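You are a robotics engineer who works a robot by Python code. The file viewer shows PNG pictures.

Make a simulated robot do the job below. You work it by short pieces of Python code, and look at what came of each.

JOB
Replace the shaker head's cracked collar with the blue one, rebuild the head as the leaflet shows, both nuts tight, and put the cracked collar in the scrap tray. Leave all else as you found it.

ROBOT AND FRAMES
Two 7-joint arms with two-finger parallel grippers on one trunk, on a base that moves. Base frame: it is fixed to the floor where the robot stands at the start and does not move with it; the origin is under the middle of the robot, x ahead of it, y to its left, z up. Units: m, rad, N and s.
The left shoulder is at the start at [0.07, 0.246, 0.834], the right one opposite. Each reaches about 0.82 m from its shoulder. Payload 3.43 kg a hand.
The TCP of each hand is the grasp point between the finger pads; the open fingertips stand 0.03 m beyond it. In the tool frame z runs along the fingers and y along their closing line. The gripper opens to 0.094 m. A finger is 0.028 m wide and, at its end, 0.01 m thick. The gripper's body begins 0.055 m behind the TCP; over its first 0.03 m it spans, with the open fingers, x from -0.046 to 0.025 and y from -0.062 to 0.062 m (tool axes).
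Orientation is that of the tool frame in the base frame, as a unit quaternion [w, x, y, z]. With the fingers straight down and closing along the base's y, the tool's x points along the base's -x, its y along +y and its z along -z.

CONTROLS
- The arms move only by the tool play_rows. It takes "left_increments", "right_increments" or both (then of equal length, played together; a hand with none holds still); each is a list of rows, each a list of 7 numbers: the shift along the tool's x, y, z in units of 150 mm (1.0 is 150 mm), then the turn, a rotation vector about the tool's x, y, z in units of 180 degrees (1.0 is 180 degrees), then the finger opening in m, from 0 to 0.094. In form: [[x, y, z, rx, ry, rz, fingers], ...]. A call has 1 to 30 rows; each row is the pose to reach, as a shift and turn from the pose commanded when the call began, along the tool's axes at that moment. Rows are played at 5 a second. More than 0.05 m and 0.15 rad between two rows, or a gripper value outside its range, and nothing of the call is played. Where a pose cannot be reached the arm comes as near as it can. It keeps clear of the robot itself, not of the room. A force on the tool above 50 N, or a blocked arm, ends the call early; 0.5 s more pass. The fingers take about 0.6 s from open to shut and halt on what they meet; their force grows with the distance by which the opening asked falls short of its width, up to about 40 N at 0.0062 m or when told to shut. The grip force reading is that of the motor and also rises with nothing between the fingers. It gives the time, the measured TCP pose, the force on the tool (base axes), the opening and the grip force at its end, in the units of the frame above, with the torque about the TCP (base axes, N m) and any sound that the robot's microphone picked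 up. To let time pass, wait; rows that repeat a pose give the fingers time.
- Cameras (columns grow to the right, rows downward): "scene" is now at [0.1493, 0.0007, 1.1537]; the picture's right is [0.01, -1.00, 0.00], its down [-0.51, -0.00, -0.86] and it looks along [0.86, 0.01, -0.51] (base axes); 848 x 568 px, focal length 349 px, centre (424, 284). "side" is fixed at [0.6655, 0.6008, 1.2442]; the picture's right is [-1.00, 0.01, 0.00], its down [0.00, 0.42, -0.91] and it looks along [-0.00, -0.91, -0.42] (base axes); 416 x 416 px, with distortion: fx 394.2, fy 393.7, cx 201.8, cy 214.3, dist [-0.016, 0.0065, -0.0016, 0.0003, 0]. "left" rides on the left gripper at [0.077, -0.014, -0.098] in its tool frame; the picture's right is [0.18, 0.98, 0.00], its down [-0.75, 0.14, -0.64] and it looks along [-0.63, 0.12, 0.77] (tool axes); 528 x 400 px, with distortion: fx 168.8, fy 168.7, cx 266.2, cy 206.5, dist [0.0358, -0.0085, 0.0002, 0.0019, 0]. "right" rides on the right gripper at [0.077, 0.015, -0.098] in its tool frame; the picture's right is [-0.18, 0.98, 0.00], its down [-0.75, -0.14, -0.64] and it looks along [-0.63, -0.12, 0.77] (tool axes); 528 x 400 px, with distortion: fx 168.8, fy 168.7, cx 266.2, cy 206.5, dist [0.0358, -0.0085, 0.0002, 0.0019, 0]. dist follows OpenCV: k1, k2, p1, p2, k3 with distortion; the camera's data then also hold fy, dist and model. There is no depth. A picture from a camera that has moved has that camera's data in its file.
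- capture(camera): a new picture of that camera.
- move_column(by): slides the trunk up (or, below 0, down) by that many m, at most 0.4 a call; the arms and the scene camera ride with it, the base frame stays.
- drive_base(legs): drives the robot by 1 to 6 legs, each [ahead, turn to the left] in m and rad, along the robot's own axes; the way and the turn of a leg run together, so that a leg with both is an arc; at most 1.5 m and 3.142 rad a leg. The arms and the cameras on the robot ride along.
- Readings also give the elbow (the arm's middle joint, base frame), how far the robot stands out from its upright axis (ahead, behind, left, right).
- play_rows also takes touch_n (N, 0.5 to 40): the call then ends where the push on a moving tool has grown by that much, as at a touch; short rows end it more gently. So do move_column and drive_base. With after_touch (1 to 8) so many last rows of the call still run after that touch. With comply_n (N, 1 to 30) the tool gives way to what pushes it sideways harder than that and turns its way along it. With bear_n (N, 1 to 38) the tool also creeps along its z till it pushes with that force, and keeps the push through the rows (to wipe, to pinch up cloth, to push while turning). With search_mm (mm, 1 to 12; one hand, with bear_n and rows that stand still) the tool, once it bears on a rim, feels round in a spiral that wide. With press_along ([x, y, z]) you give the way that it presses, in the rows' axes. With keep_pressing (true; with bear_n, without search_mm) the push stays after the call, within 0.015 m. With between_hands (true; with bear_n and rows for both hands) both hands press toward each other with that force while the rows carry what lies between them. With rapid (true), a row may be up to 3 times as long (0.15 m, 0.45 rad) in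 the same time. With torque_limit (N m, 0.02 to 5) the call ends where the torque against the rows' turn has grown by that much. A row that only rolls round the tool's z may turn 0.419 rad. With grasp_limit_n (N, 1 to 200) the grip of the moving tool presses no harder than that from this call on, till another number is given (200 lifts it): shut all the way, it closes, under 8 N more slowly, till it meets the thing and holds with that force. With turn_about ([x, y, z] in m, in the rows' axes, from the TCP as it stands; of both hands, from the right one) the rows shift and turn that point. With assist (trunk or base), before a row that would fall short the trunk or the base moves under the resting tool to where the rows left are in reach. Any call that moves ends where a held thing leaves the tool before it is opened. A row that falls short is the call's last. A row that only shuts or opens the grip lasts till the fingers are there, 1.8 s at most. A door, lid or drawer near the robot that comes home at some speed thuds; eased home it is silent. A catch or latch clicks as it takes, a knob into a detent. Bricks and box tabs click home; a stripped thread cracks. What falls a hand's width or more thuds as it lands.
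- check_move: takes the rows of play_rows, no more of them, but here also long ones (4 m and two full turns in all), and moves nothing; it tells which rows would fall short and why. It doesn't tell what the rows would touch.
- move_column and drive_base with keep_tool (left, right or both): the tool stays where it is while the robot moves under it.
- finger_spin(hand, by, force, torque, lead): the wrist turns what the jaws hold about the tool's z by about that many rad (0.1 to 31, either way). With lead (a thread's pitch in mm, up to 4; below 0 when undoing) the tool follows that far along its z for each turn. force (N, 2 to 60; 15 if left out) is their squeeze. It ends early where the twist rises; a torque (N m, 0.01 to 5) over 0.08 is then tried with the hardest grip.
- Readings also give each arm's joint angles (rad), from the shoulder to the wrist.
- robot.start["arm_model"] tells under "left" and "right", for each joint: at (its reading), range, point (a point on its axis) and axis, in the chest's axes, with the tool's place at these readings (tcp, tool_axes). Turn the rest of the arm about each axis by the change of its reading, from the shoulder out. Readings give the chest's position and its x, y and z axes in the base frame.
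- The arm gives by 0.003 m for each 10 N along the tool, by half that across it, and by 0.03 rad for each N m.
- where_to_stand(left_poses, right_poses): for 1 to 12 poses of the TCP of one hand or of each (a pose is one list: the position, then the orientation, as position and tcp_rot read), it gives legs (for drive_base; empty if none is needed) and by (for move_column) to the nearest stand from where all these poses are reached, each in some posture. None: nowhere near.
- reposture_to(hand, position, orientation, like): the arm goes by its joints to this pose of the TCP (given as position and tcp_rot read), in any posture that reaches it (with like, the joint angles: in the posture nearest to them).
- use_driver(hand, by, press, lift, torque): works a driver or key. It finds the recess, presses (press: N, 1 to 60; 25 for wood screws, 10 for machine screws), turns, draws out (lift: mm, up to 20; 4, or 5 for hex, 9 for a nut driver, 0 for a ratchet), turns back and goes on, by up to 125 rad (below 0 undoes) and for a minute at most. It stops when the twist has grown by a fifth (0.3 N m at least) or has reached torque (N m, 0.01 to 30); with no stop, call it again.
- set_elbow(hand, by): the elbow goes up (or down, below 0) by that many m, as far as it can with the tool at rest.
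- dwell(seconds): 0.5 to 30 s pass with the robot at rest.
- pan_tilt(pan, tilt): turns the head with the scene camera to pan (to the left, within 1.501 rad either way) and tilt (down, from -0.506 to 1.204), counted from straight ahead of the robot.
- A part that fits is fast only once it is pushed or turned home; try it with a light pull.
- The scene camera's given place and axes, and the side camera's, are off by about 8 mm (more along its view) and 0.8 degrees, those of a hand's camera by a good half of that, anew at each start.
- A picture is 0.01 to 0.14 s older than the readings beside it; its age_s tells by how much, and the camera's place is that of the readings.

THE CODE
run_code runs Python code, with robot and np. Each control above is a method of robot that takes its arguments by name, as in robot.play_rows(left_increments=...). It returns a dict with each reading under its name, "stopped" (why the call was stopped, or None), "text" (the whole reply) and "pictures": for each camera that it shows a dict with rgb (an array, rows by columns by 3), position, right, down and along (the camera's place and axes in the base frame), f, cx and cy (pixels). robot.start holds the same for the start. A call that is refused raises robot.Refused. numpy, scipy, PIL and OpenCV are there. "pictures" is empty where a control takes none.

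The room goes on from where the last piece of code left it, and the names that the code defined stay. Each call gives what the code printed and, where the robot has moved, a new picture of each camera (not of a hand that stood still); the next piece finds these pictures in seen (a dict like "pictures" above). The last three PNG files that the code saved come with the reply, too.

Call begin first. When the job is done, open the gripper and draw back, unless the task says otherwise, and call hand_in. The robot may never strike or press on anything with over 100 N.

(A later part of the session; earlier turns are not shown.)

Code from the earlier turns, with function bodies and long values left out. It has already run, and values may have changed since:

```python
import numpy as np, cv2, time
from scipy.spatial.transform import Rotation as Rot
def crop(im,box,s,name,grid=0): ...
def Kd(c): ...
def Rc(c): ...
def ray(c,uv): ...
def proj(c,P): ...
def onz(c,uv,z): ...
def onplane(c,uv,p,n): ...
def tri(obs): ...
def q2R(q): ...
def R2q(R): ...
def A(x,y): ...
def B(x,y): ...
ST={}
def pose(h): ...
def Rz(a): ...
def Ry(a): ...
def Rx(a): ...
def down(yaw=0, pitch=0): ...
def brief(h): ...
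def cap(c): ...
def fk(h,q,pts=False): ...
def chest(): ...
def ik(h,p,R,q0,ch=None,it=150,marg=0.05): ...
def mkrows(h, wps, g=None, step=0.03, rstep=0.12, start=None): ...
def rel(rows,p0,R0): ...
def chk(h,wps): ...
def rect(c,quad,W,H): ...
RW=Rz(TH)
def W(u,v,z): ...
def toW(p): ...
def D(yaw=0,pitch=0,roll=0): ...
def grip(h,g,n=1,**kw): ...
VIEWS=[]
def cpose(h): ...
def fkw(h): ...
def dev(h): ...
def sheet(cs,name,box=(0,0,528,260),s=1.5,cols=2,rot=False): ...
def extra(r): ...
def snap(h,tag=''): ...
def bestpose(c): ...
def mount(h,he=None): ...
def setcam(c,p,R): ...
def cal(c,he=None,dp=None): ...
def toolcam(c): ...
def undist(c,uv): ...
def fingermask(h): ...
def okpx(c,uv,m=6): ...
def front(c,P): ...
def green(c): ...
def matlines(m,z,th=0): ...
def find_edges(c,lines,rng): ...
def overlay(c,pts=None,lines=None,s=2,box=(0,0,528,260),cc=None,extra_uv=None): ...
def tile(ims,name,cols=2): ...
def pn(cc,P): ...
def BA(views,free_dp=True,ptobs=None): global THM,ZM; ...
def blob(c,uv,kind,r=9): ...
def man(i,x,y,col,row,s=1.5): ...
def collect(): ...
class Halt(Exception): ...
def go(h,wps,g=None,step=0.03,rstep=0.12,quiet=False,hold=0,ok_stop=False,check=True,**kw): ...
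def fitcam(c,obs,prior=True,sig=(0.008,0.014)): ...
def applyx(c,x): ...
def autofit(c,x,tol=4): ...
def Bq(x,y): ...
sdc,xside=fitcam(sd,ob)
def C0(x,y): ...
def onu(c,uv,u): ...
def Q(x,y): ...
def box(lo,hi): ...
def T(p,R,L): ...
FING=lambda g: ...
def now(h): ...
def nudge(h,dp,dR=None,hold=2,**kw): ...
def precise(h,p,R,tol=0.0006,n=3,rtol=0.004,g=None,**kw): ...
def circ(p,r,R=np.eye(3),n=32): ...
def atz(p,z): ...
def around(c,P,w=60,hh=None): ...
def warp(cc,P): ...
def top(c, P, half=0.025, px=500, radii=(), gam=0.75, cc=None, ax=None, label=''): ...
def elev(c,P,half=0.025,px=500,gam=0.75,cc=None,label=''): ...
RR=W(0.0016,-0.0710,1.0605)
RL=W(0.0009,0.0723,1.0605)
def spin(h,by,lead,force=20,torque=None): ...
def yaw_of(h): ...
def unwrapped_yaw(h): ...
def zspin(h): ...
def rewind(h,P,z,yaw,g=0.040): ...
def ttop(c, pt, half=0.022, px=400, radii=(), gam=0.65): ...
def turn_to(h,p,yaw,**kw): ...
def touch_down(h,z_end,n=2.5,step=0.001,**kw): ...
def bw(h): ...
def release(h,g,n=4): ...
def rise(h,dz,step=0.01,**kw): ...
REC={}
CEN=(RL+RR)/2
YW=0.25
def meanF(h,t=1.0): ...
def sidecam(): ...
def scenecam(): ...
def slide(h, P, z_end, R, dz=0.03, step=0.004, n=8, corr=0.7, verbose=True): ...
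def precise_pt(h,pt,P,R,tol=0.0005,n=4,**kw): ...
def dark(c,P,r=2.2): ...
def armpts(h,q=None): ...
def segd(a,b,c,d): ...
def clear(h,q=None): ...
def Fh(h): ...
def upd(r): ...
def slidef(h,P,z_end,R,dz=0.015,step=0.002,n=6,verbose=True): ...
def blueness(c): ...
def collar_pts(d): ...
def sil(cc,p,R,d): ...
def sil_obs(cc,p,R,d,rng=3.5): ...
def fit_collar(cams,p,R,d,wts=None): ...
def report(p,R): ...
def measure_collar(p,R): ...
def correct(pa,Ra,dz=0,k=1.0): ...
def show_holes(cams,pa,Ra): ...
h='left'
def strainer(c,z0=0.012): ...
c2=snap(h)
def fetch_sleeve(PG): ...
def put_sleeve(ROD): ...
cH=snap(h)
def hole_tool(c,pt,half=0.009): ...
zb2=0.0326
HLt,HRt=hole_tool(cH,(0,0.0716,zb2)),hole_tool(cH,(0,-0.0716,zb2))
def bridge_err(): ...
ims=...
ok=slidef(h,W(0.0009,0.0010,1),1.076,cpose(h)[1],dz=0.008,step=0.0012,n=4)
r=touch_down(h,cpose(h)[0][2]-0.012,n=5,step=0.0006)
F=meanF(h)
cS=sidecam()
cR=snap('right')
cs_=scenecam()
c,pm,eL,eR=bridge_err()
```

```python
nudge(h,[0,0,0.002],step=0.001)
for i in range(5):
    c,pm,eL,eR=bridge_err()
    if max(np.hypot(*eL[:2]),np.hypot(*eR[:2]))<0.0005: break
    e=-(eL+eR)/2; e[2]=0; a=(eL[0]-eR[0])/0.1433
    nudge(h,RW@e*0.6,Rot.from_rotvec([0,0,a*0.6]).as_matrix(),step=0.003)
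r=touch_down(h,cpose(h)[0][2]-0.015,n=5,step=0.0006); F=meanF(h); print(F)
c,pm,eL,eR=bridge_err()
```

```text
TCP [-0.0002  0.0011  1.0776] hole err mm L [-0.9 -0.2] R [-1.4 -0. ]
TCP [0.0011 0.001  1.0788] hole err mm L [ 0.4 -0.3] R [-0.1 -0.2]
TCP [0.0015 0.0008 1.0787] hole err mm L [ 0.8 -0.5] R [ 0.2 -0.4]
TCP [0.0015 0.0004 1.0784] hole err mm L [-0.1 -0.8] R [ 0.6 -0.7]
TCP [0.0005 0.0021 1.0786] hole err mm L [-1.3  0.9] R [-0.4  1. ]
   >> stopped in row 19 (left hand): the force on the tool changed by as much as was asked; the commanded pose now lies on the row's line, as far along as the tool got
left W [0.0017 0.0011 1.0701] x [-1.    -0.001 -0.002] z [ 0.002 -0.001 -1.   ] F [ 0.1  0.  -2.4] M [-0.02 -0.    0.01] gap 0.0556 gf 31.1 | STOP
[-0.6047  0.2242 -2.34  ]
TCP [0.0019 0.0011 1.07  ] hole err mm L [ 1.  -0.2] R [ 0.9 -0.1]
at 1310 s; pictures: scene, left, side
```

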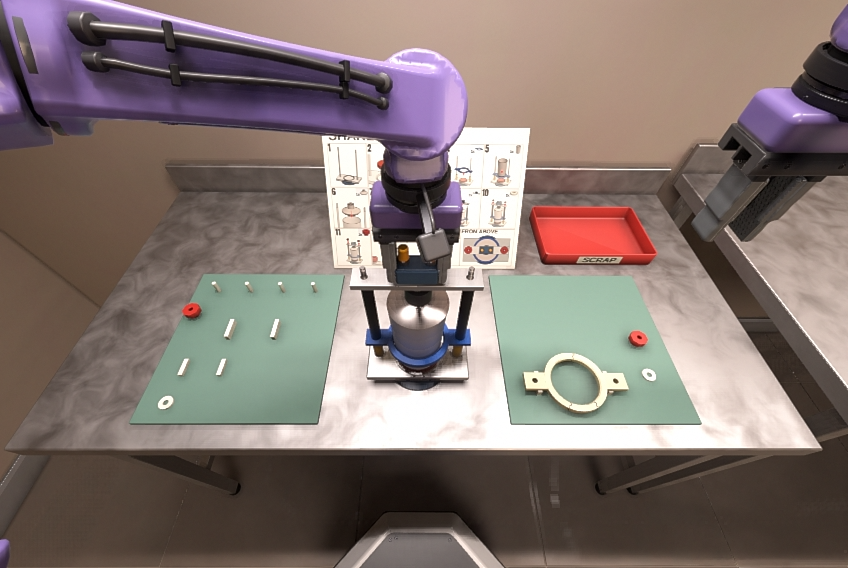

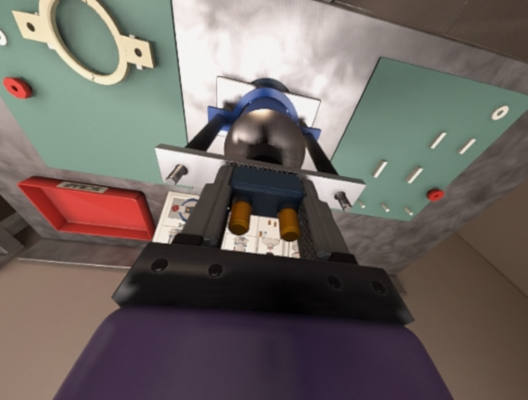

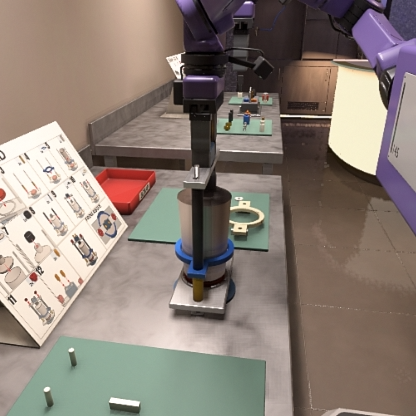

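```python
nudge(h,RW@np.array([-0.0005,0,-0.0006])); print(meanF(h))
release(h,0.068)
rise(h,0.056,step=0.006,touch_n=3,hold=2); c2=snap(h)
go(h,[(atz(CEN,1.17),D(0)),(W(-0.02,0.3,1.17),D(0))],quiet=True,hold=2)
cS=sidecam()
tile([top(v,atz(CEN,1.0368),0.1,600) for v in(c2,VIEWS[124])]+[elev(v,atz(RL,1.04),0.06,600,cc=v) for v in(cS,sdc)],'a.png',2)
```

```text
[-0.6705  0.2539 -2.52  ]
left W [0.002  0.0006 1.0697] x [-1.    -0.001 -0.002] z [ 0.002 -0.002 -1.   ] F [ 0.2  0.7 -0.4] M [ 0.01 -0.03 -0.01] gap 0.0674 gf 0.0
at 1319 s; pictures: scene, left, side, a.png
```

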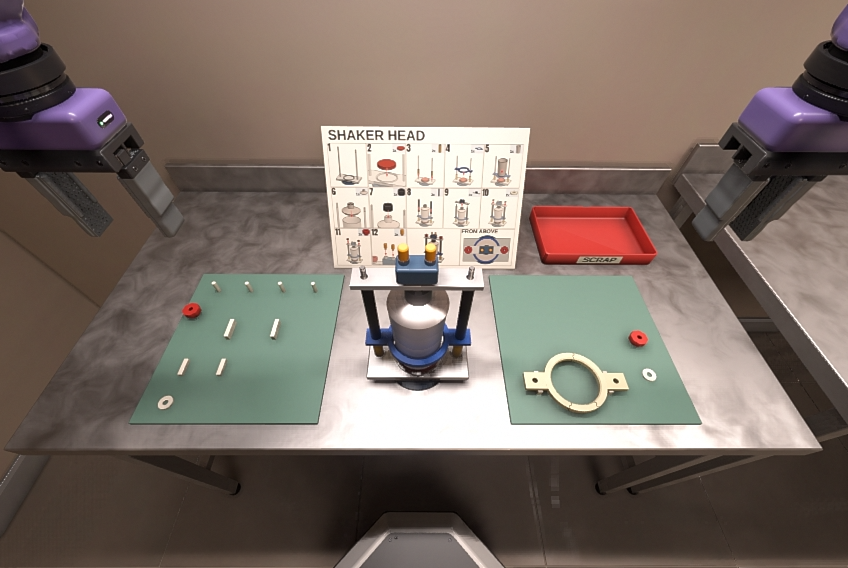

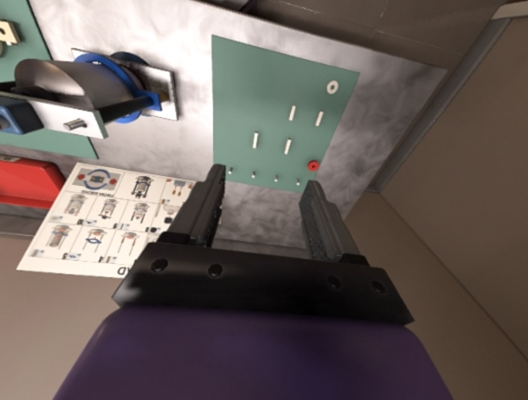

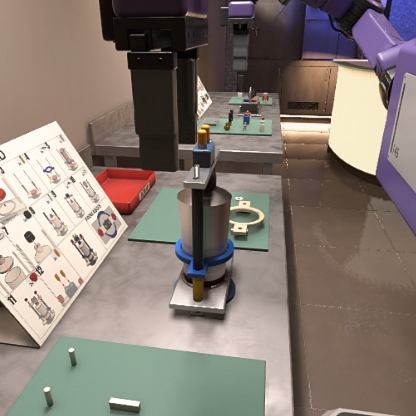

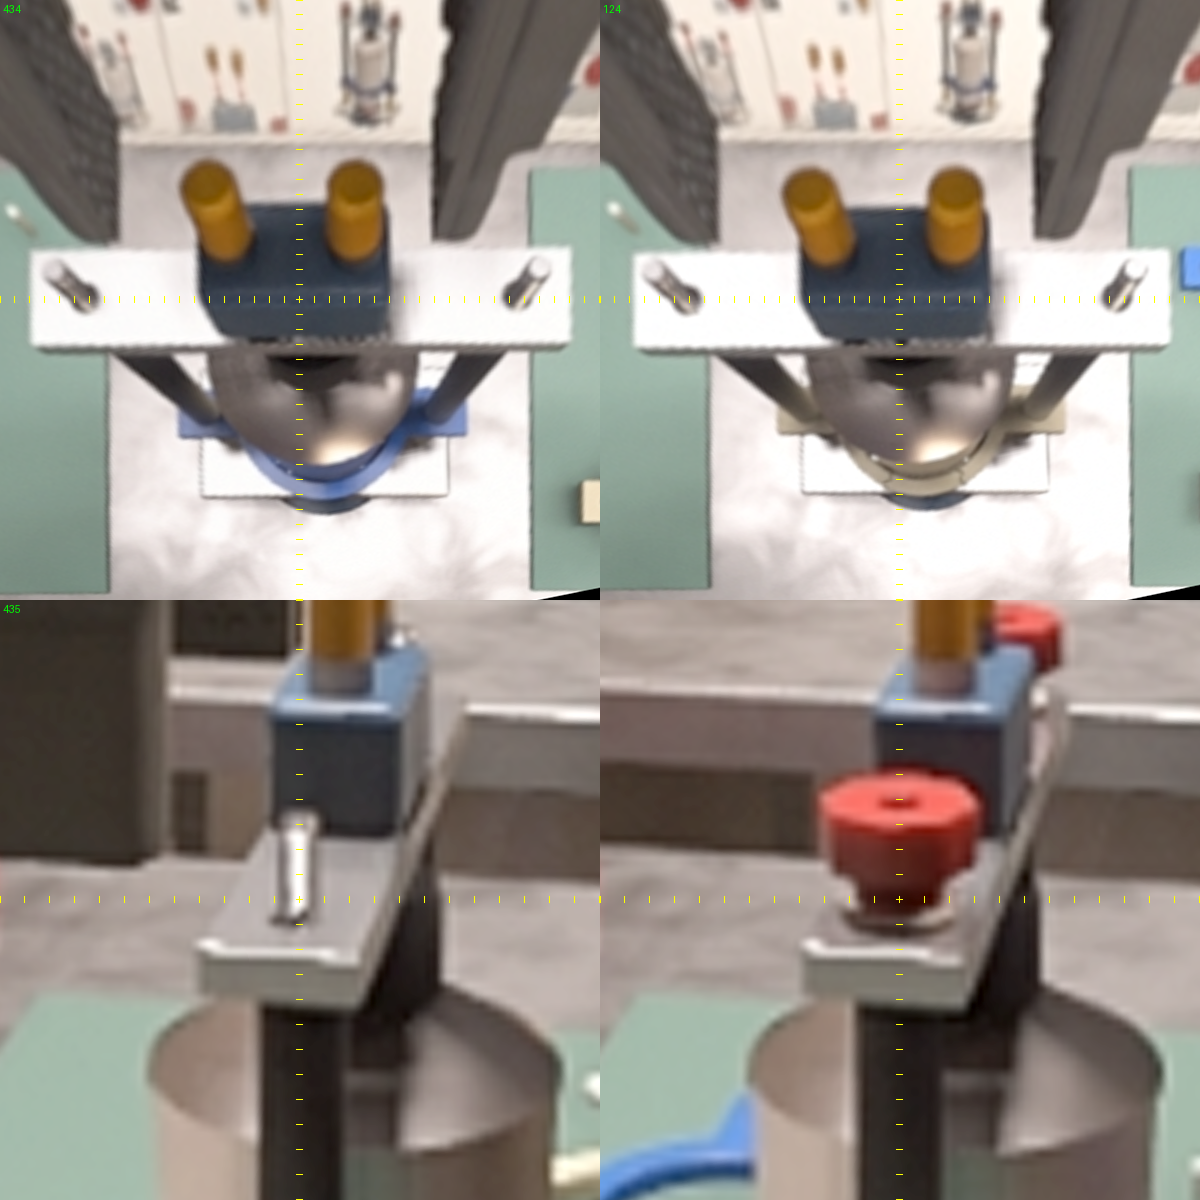

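```python
def fetch_washer(h,key,side):
    P=REC[key][0]
    go(h,[(W(-0.04,0.40*side,1.0),D(0)),(atz(P,0.88),D(0))],g=0.032,quiet=True,step=0.025)
    c=precise(h,atz(P,0.825),D(0),step=0.008); im=top(c,atz(P,0.7925),0.022,400,(0.0047,0.012))
    r=touch_down(h,0.813,n=2.0,step=0.0007); assert r['stopped'] and now(h)[0][2]<0.8197
    grip(h,0.0,n=2,grasp_limit_n=12); assert 0.021<ST[h+'_finger_gap']<0.025
    rise(h,0.03,step=0.004)
    go(h,[(W(-0.04,0.38*side,1.0),D(0)),(W(0,0.25*side,1.15),D(0))],quiet=True,step=0.025,hold=2)
    return im,snap(h)
im,cH=fetch_washer('left','washL',1)
go(h,[(atz(RL,1.15),D(0))],quiet=True,step=0.025,hold=2); cH2=snap(h)
tile([im]+[ttop(v,(0,0,0.026),radii=(0.0047,0.012),px=400) for v in(cH,cH2,VIEWS[99])],'a.png',4)
```

```text
left at [-0.084   0.4401  0.8245] err mm [-0.4  0.1 -0.5] mrad [-2.7  2.6  2.1] F [ 0.4 -0.6 -0.6]
   >> stopped in row 15 (left hand): the force on the tool changed by as much as was asked; the commanded pose now lies on the row's line, as far along as the tool got
left W [-0.0835  0.4397  0.8171] x [-1.    -0.002  0.003] z [-0.003 -0.003 -1.   ] F [ 0.2 -0.2  1.2] M [-0.03  0.01  0.01] gap 0.0321 gf 0.2 | STOP
left W [-0.0834  0.4399  0.817 ] x [-1.    -0.003  0.003] z [-0.003 -0.003 -1.   ] F [ 0.2 -0.3  0.8] M [ 0.02  0.01 -0.02] gap 0.0235 gf 10.5
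at 1340 s; pictures: scene, left, side, a.png
```

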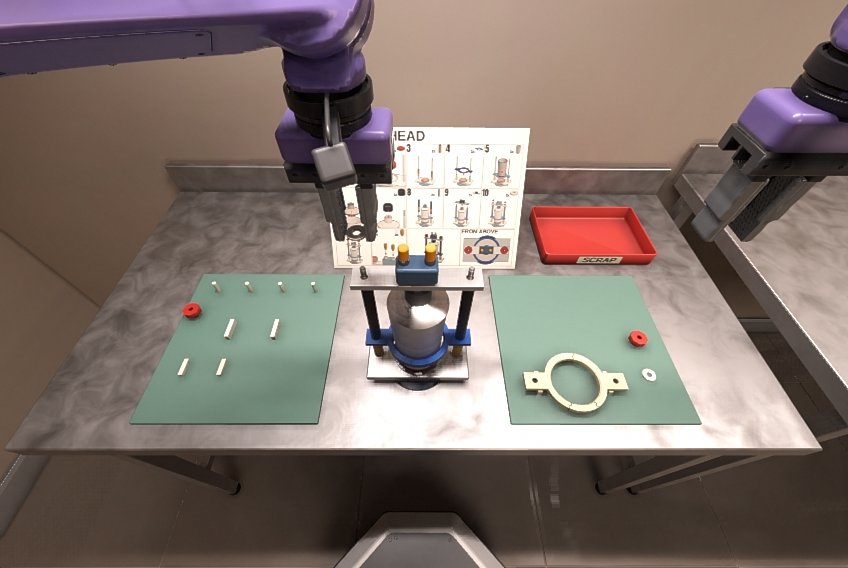

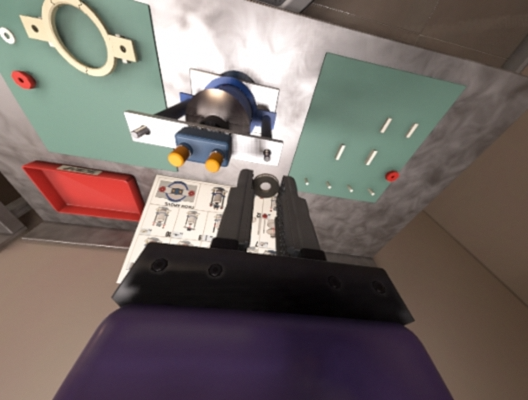

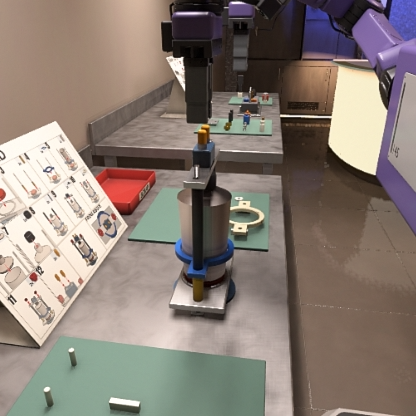

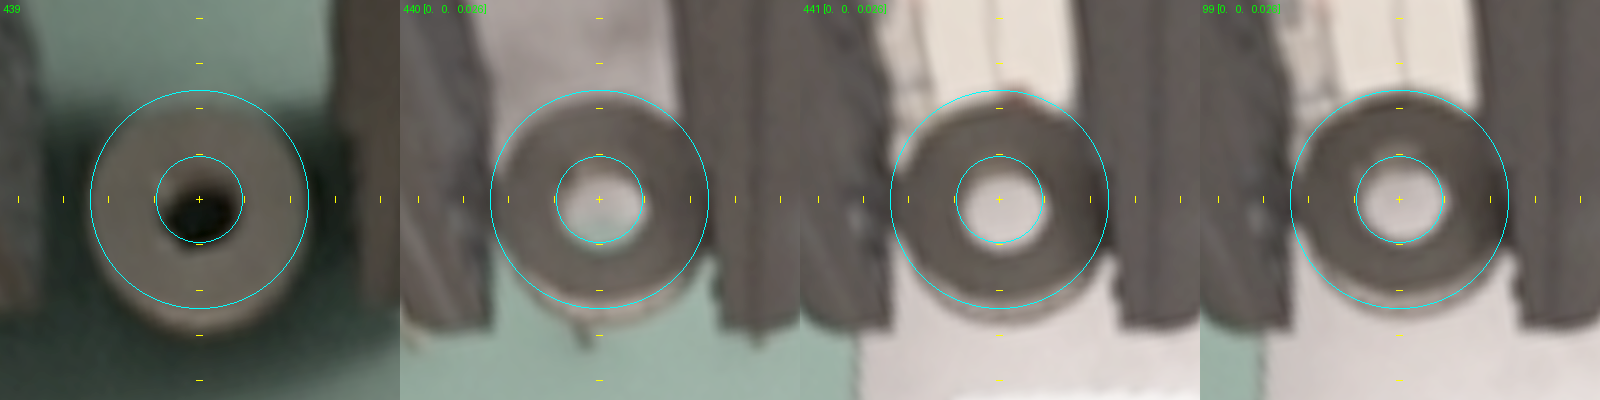

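```python
def put_washer(h,ROD,off):
    pt=(off[0],off[1],0.028)
    go(h,(atz(ROD,1.10),D(0)),step=0.01,touch_n=2.5,quiet=True)
    c=precise_pt(h,pt,atz(ROD,1.0605),D(0),step=0.004,tol=0.0005); ims=[ttop(c,(0,0,0.026),radii=(0.0047,0.012),px=400)]
    r=touch_down(h,cpose(h)[0][2]-0.008,n=1.6,step=0.0005); c=snap(h); ims.append(ttop(c,(0,0,0.026),radii=(0.0047,0.012),px=400))
    if r['stopped']: tile(ims,'a.png',3); raise Halt('touch')
    r=touch_down(h,1.060,n=3,step=0.0008); c=snap(h); ims.append(ttop(c,(0,0,0.026),radii=(0.0047,0.012),px=400)); print(toW(bestpose(c)[0]))
    if not(r['stopped'] and now(h)[0][2]<1.0672): tile(ims,'a.png',3); raise Halt('high')
    release(h,0.032)
    rise(h,0.035,step=0.005); c=snap(h); ims.append(top(c,atz(ROD,1.04),0.022,400,(0.004,0.012))); tile(ims,'a.png',4)
put_washer('left',RL,(0.0011,-0.0002))
```

```text
left pt at [0.0006 0.072  1.0607] err mm [-0.3 -0.3  0.2] mrad [ 0.5  1.5 -6.5] F [-0.1 -0.2  0.5]
left W [0.0018 0.0725 1.0806] x [-1.     0.005  0.002] z [-0.002  0.002 -1.   ] F [ 0.1 -0.8 -0.1] M [0.01 0.   0.  ] gap 0.0235 gf 10.4 
   >> stopped in row 23 (left hand): the force on the tool changed by as much as was asked; the commanded pose now lies on the row's line, as far along as the tool got
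left W [0.0011 0.0722 1.065 ] x [-1.     0.006  0.002] z [-0.002  0.003 -1.   ] F [-0.5  0.4  0.5] M [ 0.01 -0.02  0.01] gap 0.0235 gf 9.7 | STOP
[0.0014 0.0723 1.0648]
left W [0.0014 0.072  1.0647] x [-1.     0.007  0.002] z [-0.002  0.003 -1.   ] F [0.7 0.5 0.6] M [-0.02  0.02 -0.01] gap 0.032 gf 0.2
at 1356 s; pictures: scene, left, side, a.png
```

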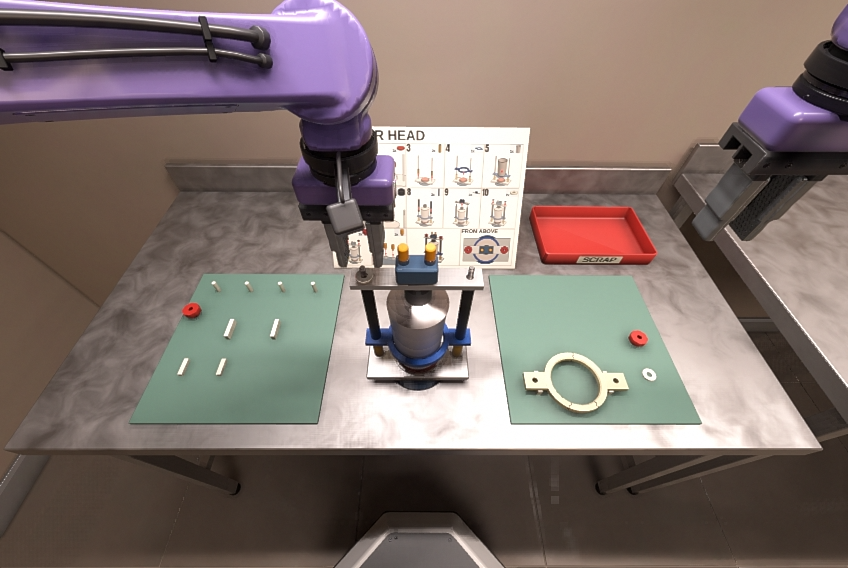

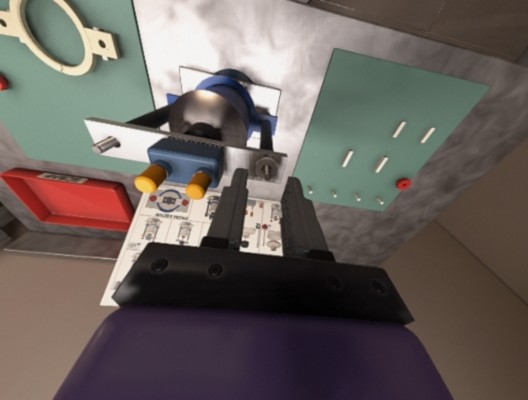

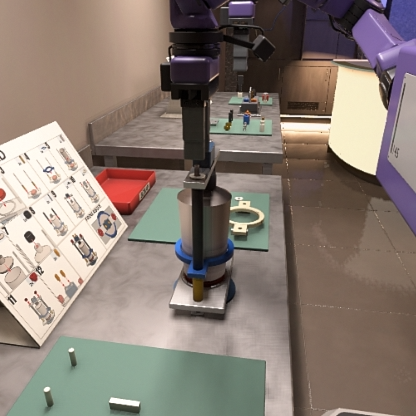

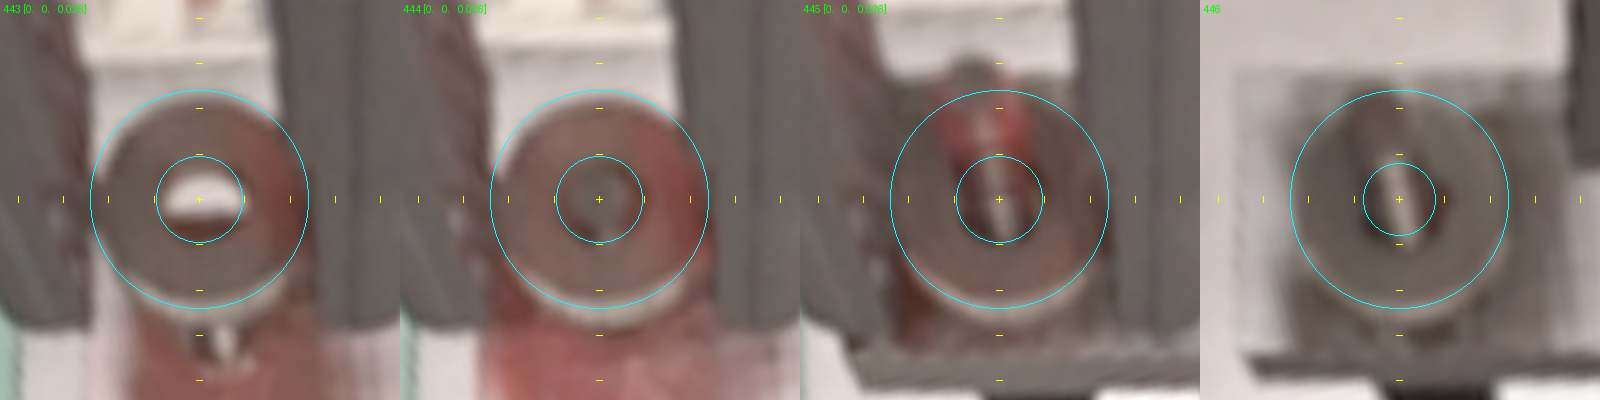

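```python
go('left',[(atz(RL,1.16),D(0)),(W(0.0,0.33,1.18),D(0))],quiet=True)
h='right'
im,cH=fetch_washer('right','washR',-1)
go(h,[(atz(RR,1.15),D(0))],quiet=True,step=0.025,hold=2); cH2=snap(h)
tile([im]+[ttop(v,(0,0,0.026),radii=(0.0047,0.012),px=400) for v in(cH,cH2,VIEWS[113])],'a.png',4)
```

```text
right at [-0.0295 -0.4286  0.8261] err mm [0.4 0.8 1.1] mrad [ 4.7 -6.2  0.2] F [0.6 0.2 0.6]
   >> stopped in row 14 (right hand): the force on the tool changed by as much as was asked; the commanded pose now lies on the row's line, as far along as the tool got
right W [-0.0304 -0.4286  0.818 ] x [-1.    -0.001 -0.006] z [ 0.006  0.003 -1.   ] F [-0.2 -0.7  1.2] M [-0.02 -0.02  0.03] gap 0.0322 gf 0.0 | STOP
right W [-0.0307 -0.4285  0.8179] x [-1.    -0.001 -0.005] z [ 0.005  0.001 -1.   ] F [-0.3  0.   0.7] M [-0.03 -0.02  0.  ] gap 0.023 gf 10.6
at 1378 s; pictures: scene, right, left, side, a.png
```

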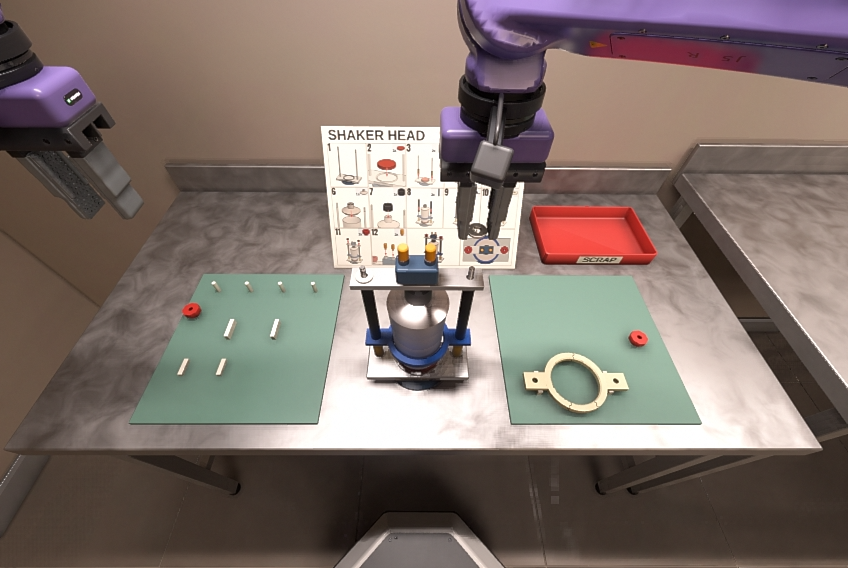

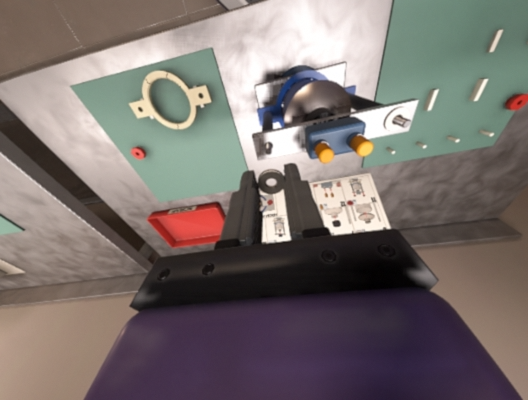

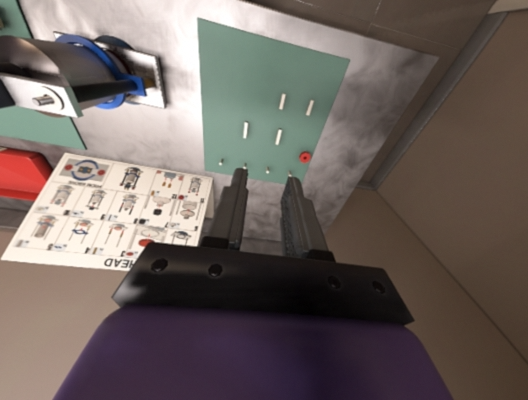

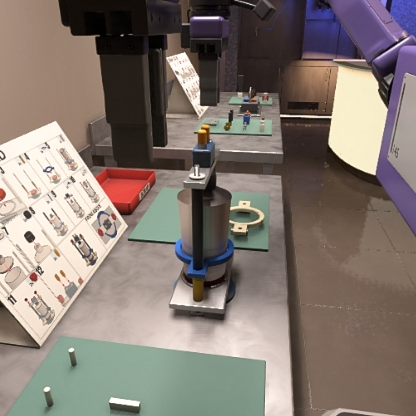

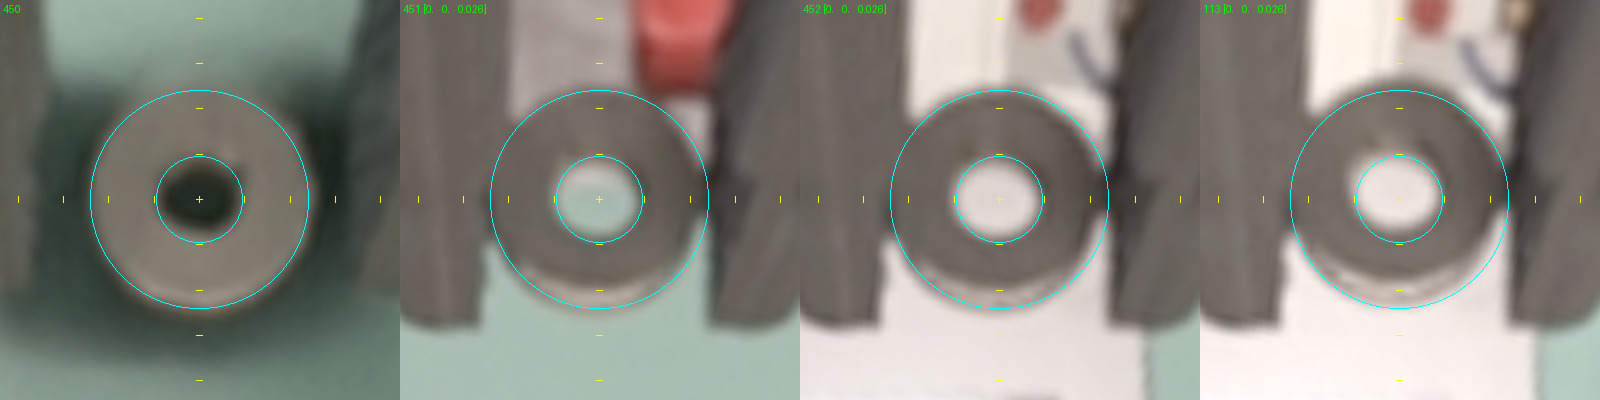

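```python
put_washer('right',RR,(0.0004,0.0002))
```

```text
right pt at [ 0.0017 -0.0707  1.0593] err mm [ 0.1  0.3 -1.2] mrad [-2.3  1.3 -0.3] F [ 0.5 -0.3  0.8]
right W [ 0.0022 -0.0708  1.0802] x [-1.     0.001  0.   ] z [-0.    -0.001 -1.   ] F [ 0.2 -0.4  0.1] M [ 0.01 -0.02  0.01] gap 0.023 gf 10.8 
   >> stopped in row 24 (right hand): the force on the tool changed by as much as was asked; the commanded pose now lies on the row's line, as far along as the tool got
right W [ 0.0022 -0.0723  1.0655] x [-1.  0. -0.] z [ 0.    -0.002 -1.   ] F [-0.5 -0.7  1.1] M [-0.02 -0.01  0.  ] gap 0.023 gf 10.0 | STOP
[ 0.002  -0.0723  1.0655]
right W [ 0.0025 -0.0719  1.0651] x [-1.  0.  0.] z [-0.    -0.002 -1.   ] F [-0.1  0.1 -0.3] M [-0.01 -0.02  0.01] gap 0.032 gf 0.0
at 1394 s; pictures: scene, right, side, a.png
```

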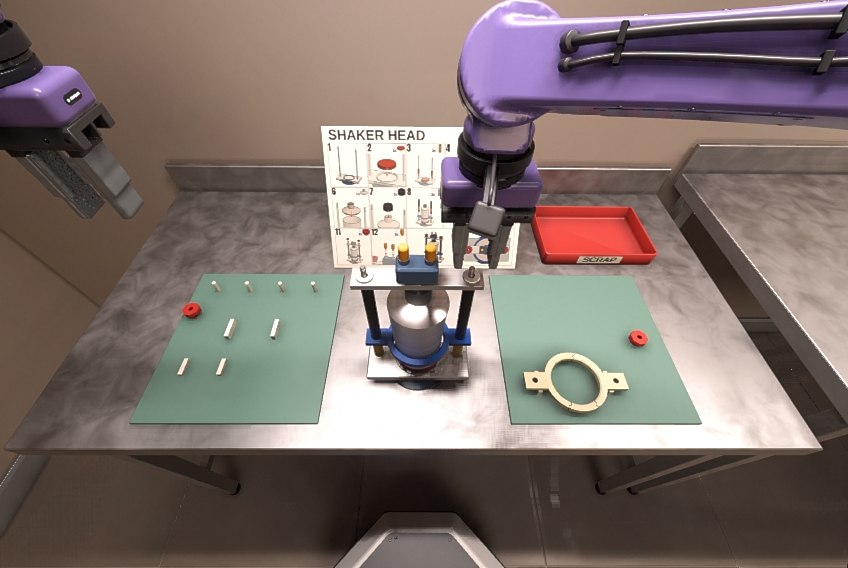

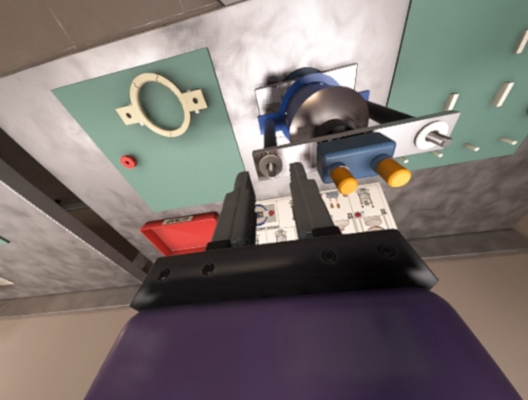

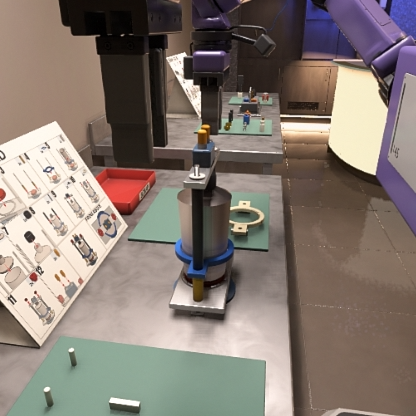

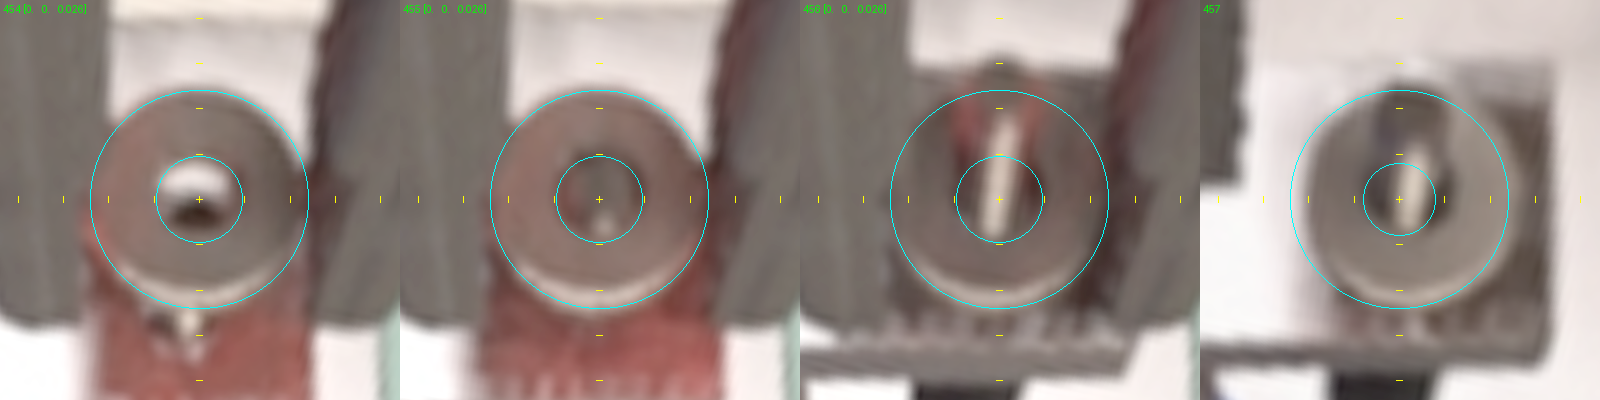

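```python
def fetch_nut(h,key,side):
    P=REC[key][0]
    go(h,[(W(0,0.25*side,1.15),D(0)),(atz(P,1.0),D(0)),(atz(P,0.88),D(0))],g=0.044,quiet=True,step=0.025)
    c=precise(h,atz(P,0.8235),D(0),step=0.006); im=ttop(c,(0,0,0.0135),radii=(0.004,0.015))
    grip(h,0.0,n=2,grasp_limit_n=20); assert 0.027<ST[h+'_finger_gap']<0.033
    print(toW(bestpose(snap(h))[0]))
    rise(h,0.03,step=0.004)
    go(h,[(atz(P,1.0),D(0)),(W(0,0.25*side,1.15),D(0))],quiet=True,step=0.025,hold=2)
    return im,snap(h)
go(h,(atz(RR,1.16),D(0)),quiet=True)
im,cH=fetch_nut('right','nutR',-1)
turn_to(h,atz(RR,1.15),135)
c=precise(h,atz(RR,1.10),D(135),step=0.008); cS=sidecam(); cs_=scenecam()
tile([im]+[ttop(v,(0,0,0.013),radii=(0.004,0.015)) for v in(cH,c,VIEWS[48])]+[elev(cS,atz(RR,1.06),0.03,400,cc=cS),elev(cs_,atz(RR,1.06),0.03,400,cc=cs_)],'a.png',4)
```

```text
right at [ 0.04   -0.431   0.8238] err mm [-0.  -0.3  0.3] mrad [-1.1  0.4 -1.3] F [-0.3  0.4  0.1]
right W [ 0.0401 -0.4314  0.8242] x [-1.  0.  0.] z [-0.    -0.001 -1.   ] F [-1.   0.   0.4] M [-0.   -0.03  0.  ] gap 0.0308 gf 18.4 
[ 0.0406 -0.4312  0.8239]
right at [ 0.0023 -0.0714  1.1004] err mm [ 0.7 -0.4  0.4] mrad [4.6 3.1 1.4] F [-0.1  0.2 -0.8]
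at 1420 s; pictures: scene, right, side, a.png
```

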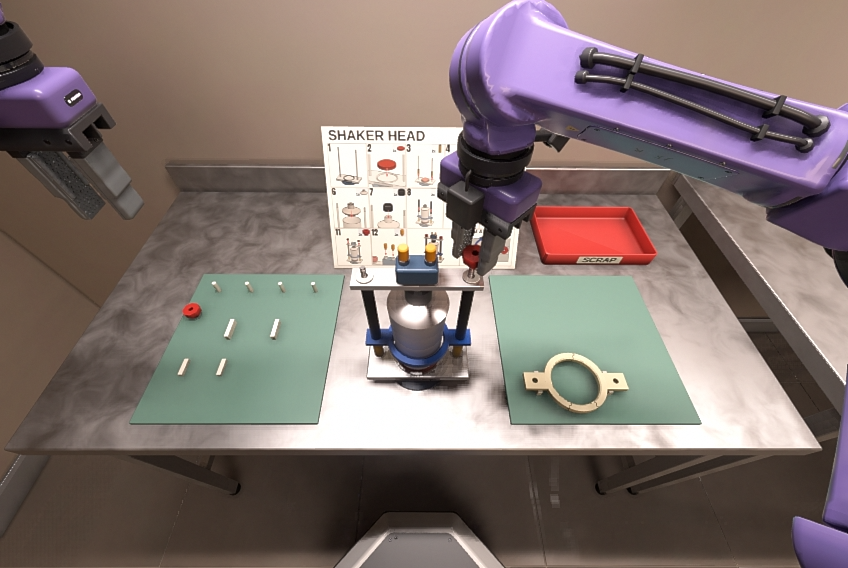

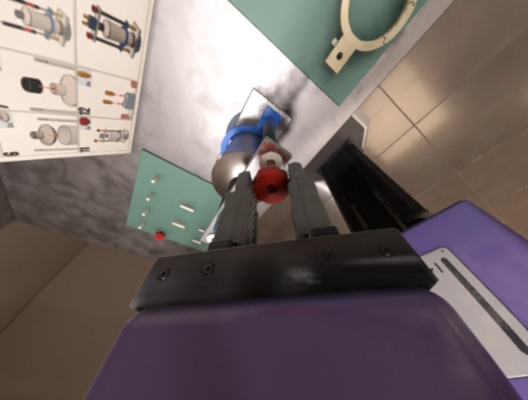

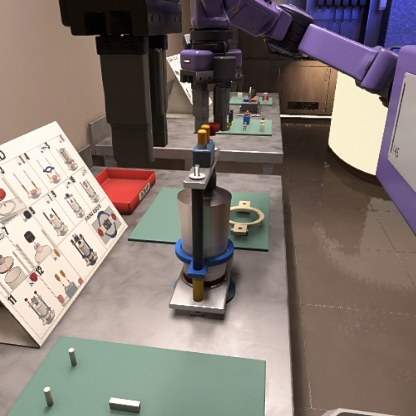

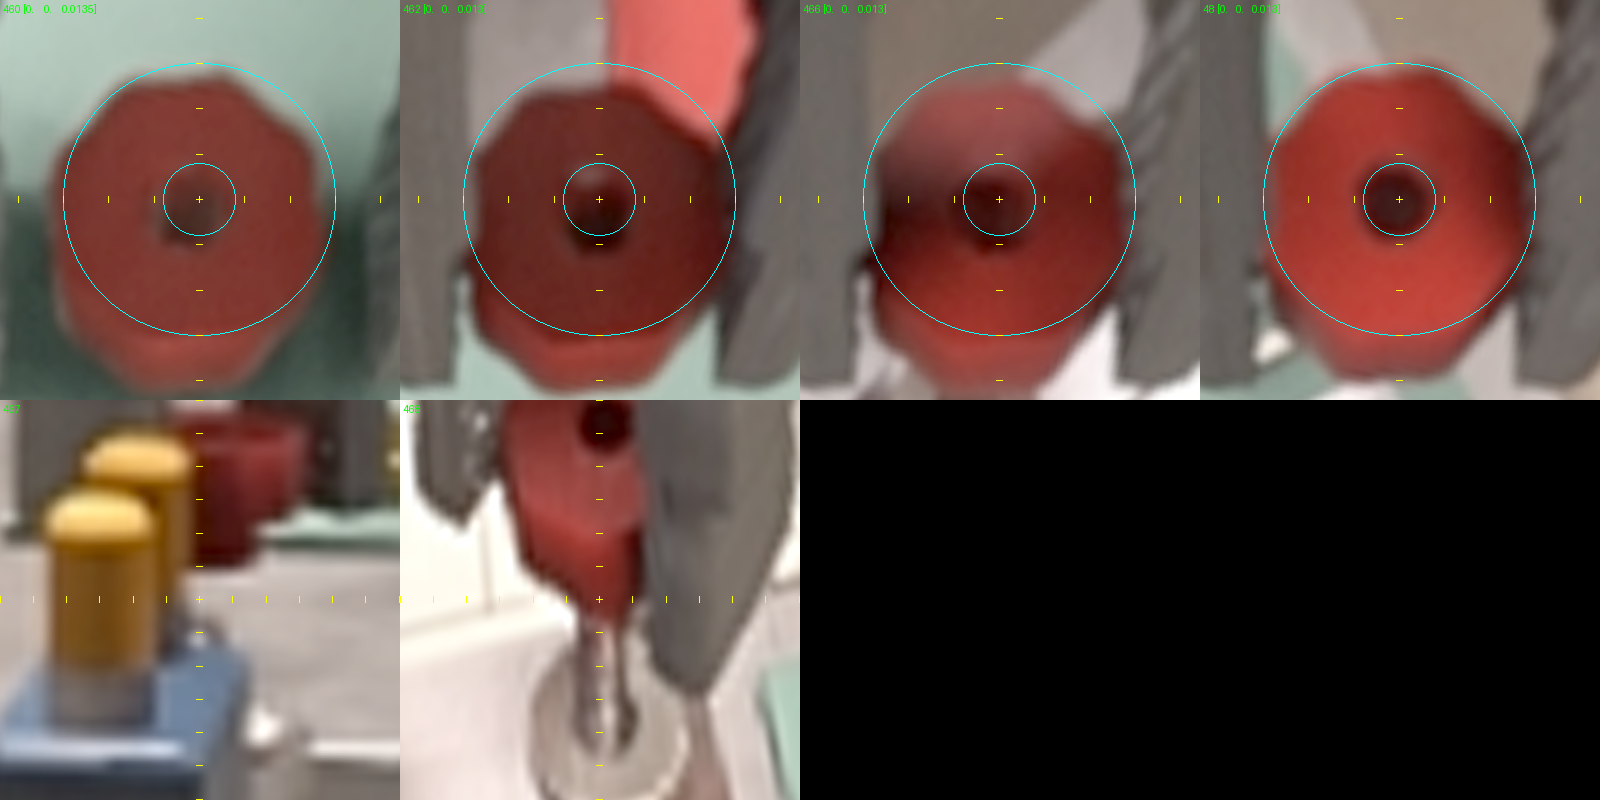

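```python
NOFF={'right':np.array([0.0009,0,0.0345])}
c=precise_pt(h,NOFF[h],atz(RR,1.0605),D(135),step=0.003,tol=0.0005)
r=touch_down(h,1.074,n=2.5,step=0.0007); print(meanF(h))
c=snap(h); print(toW(bestpose(c)[0]))
tile([ttop(c,(0,0,0.014),radii=(0.004,0.015))],'a.png',1)
```

```text
right pt at [ 0.0012 -0.0708  1.0613] err mm [-0.4  0.2  0.8] mrad [3.5 4.1 1.2] F [ 0.8 -1.1  0.2]
   >> stopped in row 10 (right hand): the force on the tool changed by as much as was asked; the commanded pose now lies on the row's line, as far along as the tool got
right W [ 0.0007 -0.0704  1.0904] x [ 0.708 -0.707 -0.005] z [-0.003  0.004 -1.   ] F [ 1.9 -1.2  0.6] M [-0.01 -0.07  0.02] gap 0.0308 gf 18.1 | STOP
[ 1.9392 -0.6318  0.9   ]
[ 0.001  -0.0702  1.0907]
at 1424 s; pictures: scene, right, side, a.png
```

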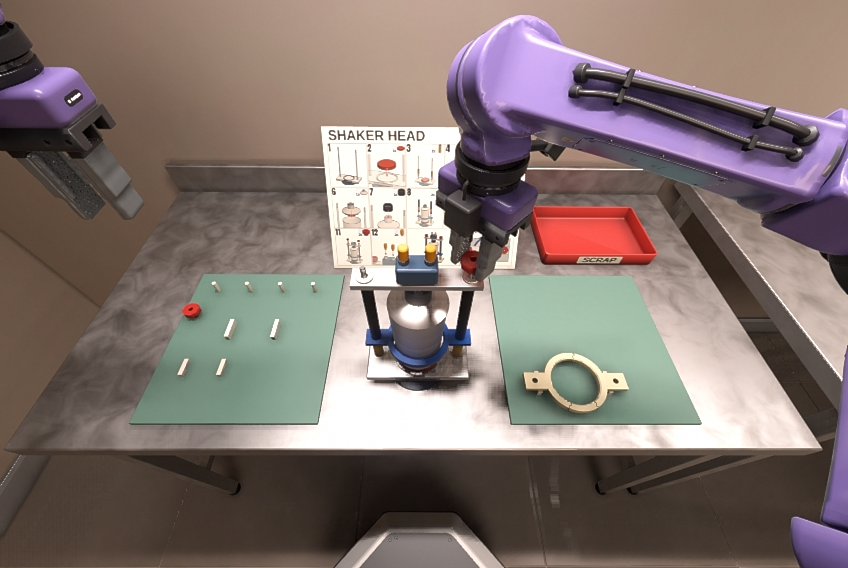

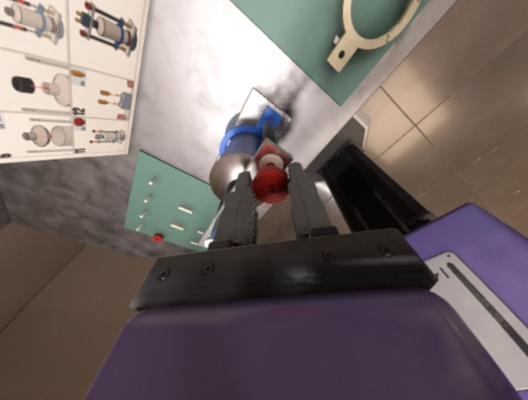

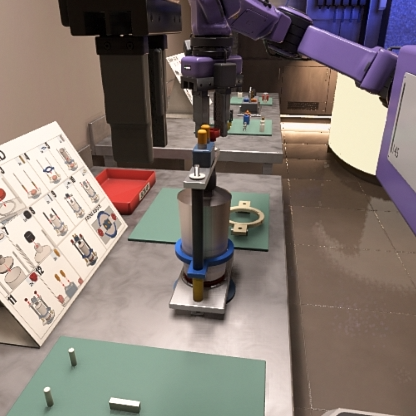

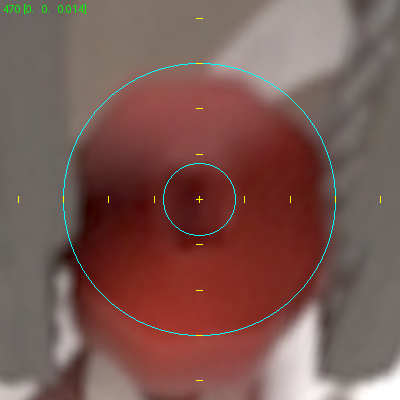

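```python
import inspect
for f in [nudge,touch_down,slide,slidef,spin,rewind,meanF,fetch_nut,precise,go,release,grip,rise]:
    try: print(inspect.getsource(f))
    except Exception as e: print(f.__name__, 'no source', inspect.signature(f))
print(h, toW(now('right')[0]), meanF('right'))
```

```text
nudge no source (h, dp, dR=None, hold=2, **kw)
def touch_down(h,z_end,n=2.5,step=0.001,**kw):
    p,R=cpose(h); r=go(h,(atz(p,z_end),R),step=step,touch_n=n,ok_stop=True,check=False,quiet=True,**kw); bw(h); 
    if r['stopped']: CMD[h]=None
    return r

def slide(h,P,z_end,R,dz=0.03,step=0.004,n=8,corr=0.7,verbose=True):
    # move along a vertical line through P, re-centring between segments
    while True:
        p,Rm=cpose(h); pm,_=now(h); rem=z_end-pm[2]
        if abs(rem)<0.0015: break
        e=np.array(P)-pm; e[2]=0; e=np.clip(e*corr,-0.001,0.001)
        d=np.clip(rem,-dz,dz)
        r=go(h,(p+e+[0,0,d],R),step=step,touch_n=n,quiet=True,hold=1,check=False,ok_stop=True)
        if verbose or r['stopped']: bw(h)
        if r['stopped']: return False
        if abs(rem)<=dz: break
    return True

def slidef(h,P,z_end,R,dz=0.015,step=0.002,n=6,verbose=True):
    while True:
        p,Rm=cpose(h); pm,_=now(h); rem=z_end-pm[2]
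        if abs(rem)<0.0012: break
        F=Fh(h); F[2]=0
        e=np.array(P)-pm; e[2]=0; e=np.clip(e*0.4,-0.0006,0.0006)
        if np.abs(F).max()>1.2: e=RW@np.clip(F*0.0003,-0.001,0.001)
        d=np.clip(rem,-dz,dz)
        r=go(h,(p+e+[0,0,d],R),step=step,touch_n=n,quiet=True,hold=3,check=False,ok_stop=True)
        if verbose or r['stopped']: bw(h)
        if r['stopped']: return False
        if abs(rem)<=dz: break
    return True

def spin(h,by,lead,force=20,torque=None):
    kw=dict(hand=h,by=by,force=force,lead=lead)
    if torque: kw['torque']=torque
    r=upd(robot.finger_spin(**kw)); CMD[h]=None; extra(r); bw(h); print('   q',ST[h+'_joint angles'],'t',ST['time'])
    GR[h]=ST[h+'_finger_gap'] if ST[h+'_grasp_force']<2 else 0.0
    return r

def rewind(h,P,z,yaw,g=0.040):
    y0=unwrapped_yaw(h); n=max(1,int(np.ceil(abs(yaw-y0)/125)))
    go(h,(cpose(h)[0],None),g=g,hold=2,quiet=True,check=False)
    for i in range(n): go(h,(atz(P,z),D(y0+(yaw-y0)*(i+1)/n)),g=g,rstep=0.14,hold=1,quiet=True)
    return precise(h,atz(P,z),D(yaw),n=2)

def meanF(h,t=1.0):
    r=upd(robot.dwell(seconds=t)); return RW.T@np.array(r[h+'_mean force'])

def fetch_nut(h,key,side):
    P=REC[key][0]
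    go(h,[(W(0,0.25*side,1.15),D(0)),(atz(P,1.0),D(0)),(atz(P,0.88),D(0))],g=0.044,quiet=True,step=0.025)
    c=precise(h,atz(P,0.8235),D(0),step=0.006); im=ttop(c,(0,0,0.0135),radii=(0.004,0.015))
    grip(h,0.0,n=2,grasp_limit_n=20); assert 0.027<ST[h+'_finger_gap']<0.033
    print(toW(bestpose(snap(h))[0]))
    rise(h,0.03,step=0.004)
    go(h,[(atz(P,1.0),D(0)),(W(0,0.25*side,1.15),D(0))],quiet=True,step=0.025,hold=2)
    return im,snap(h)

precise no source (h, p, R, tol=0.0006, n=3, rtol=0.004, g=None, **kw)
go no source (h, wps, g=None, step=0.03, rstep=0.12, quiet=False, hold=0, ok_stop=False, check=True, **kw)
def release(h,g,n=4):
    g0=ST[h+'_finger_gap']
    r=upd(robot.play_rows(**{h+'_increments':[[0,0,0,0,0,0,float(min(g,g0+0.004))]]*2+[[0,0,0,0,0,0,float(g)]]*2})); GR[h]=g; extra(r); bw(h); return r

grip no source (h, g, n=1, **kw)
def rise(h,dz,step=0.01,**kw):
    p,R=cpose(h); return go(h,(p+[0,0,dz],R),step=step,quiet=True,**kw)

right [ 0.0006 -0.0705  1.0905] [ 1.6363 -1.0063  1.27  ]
at 1425 s; pictures: scene, side
```

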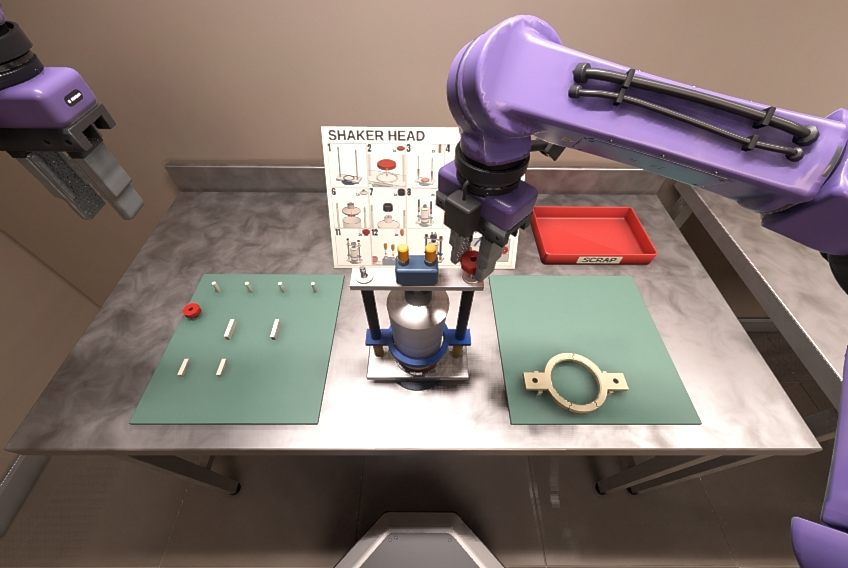

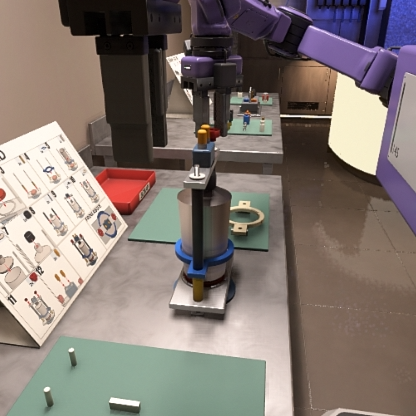

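```python
h='right'
nudge(h,RW@np.array([0.0006,-0.0003,0.0])); bw(h); print(meanF(h))
c=snap(h); im=ttop(c,(0.0009,0,0.014),radii=(0.004,0.015))
from PIL import Image
tile([im],'a.png',1)
```

```text
right W [ 0.0005 -0.0702  1.0905] x [ 0.708 -0.707 -0.006] z [-0.005  0.004 -1.   ] F [-0.8 -0.8  1.6] M [-0.02 -0.02  0.  ] gap 0.0308 gf 18.2 
[ 0.3006 -0.2239  0.08  ]
at 1427 s; pictures: scene, side, a.png
```

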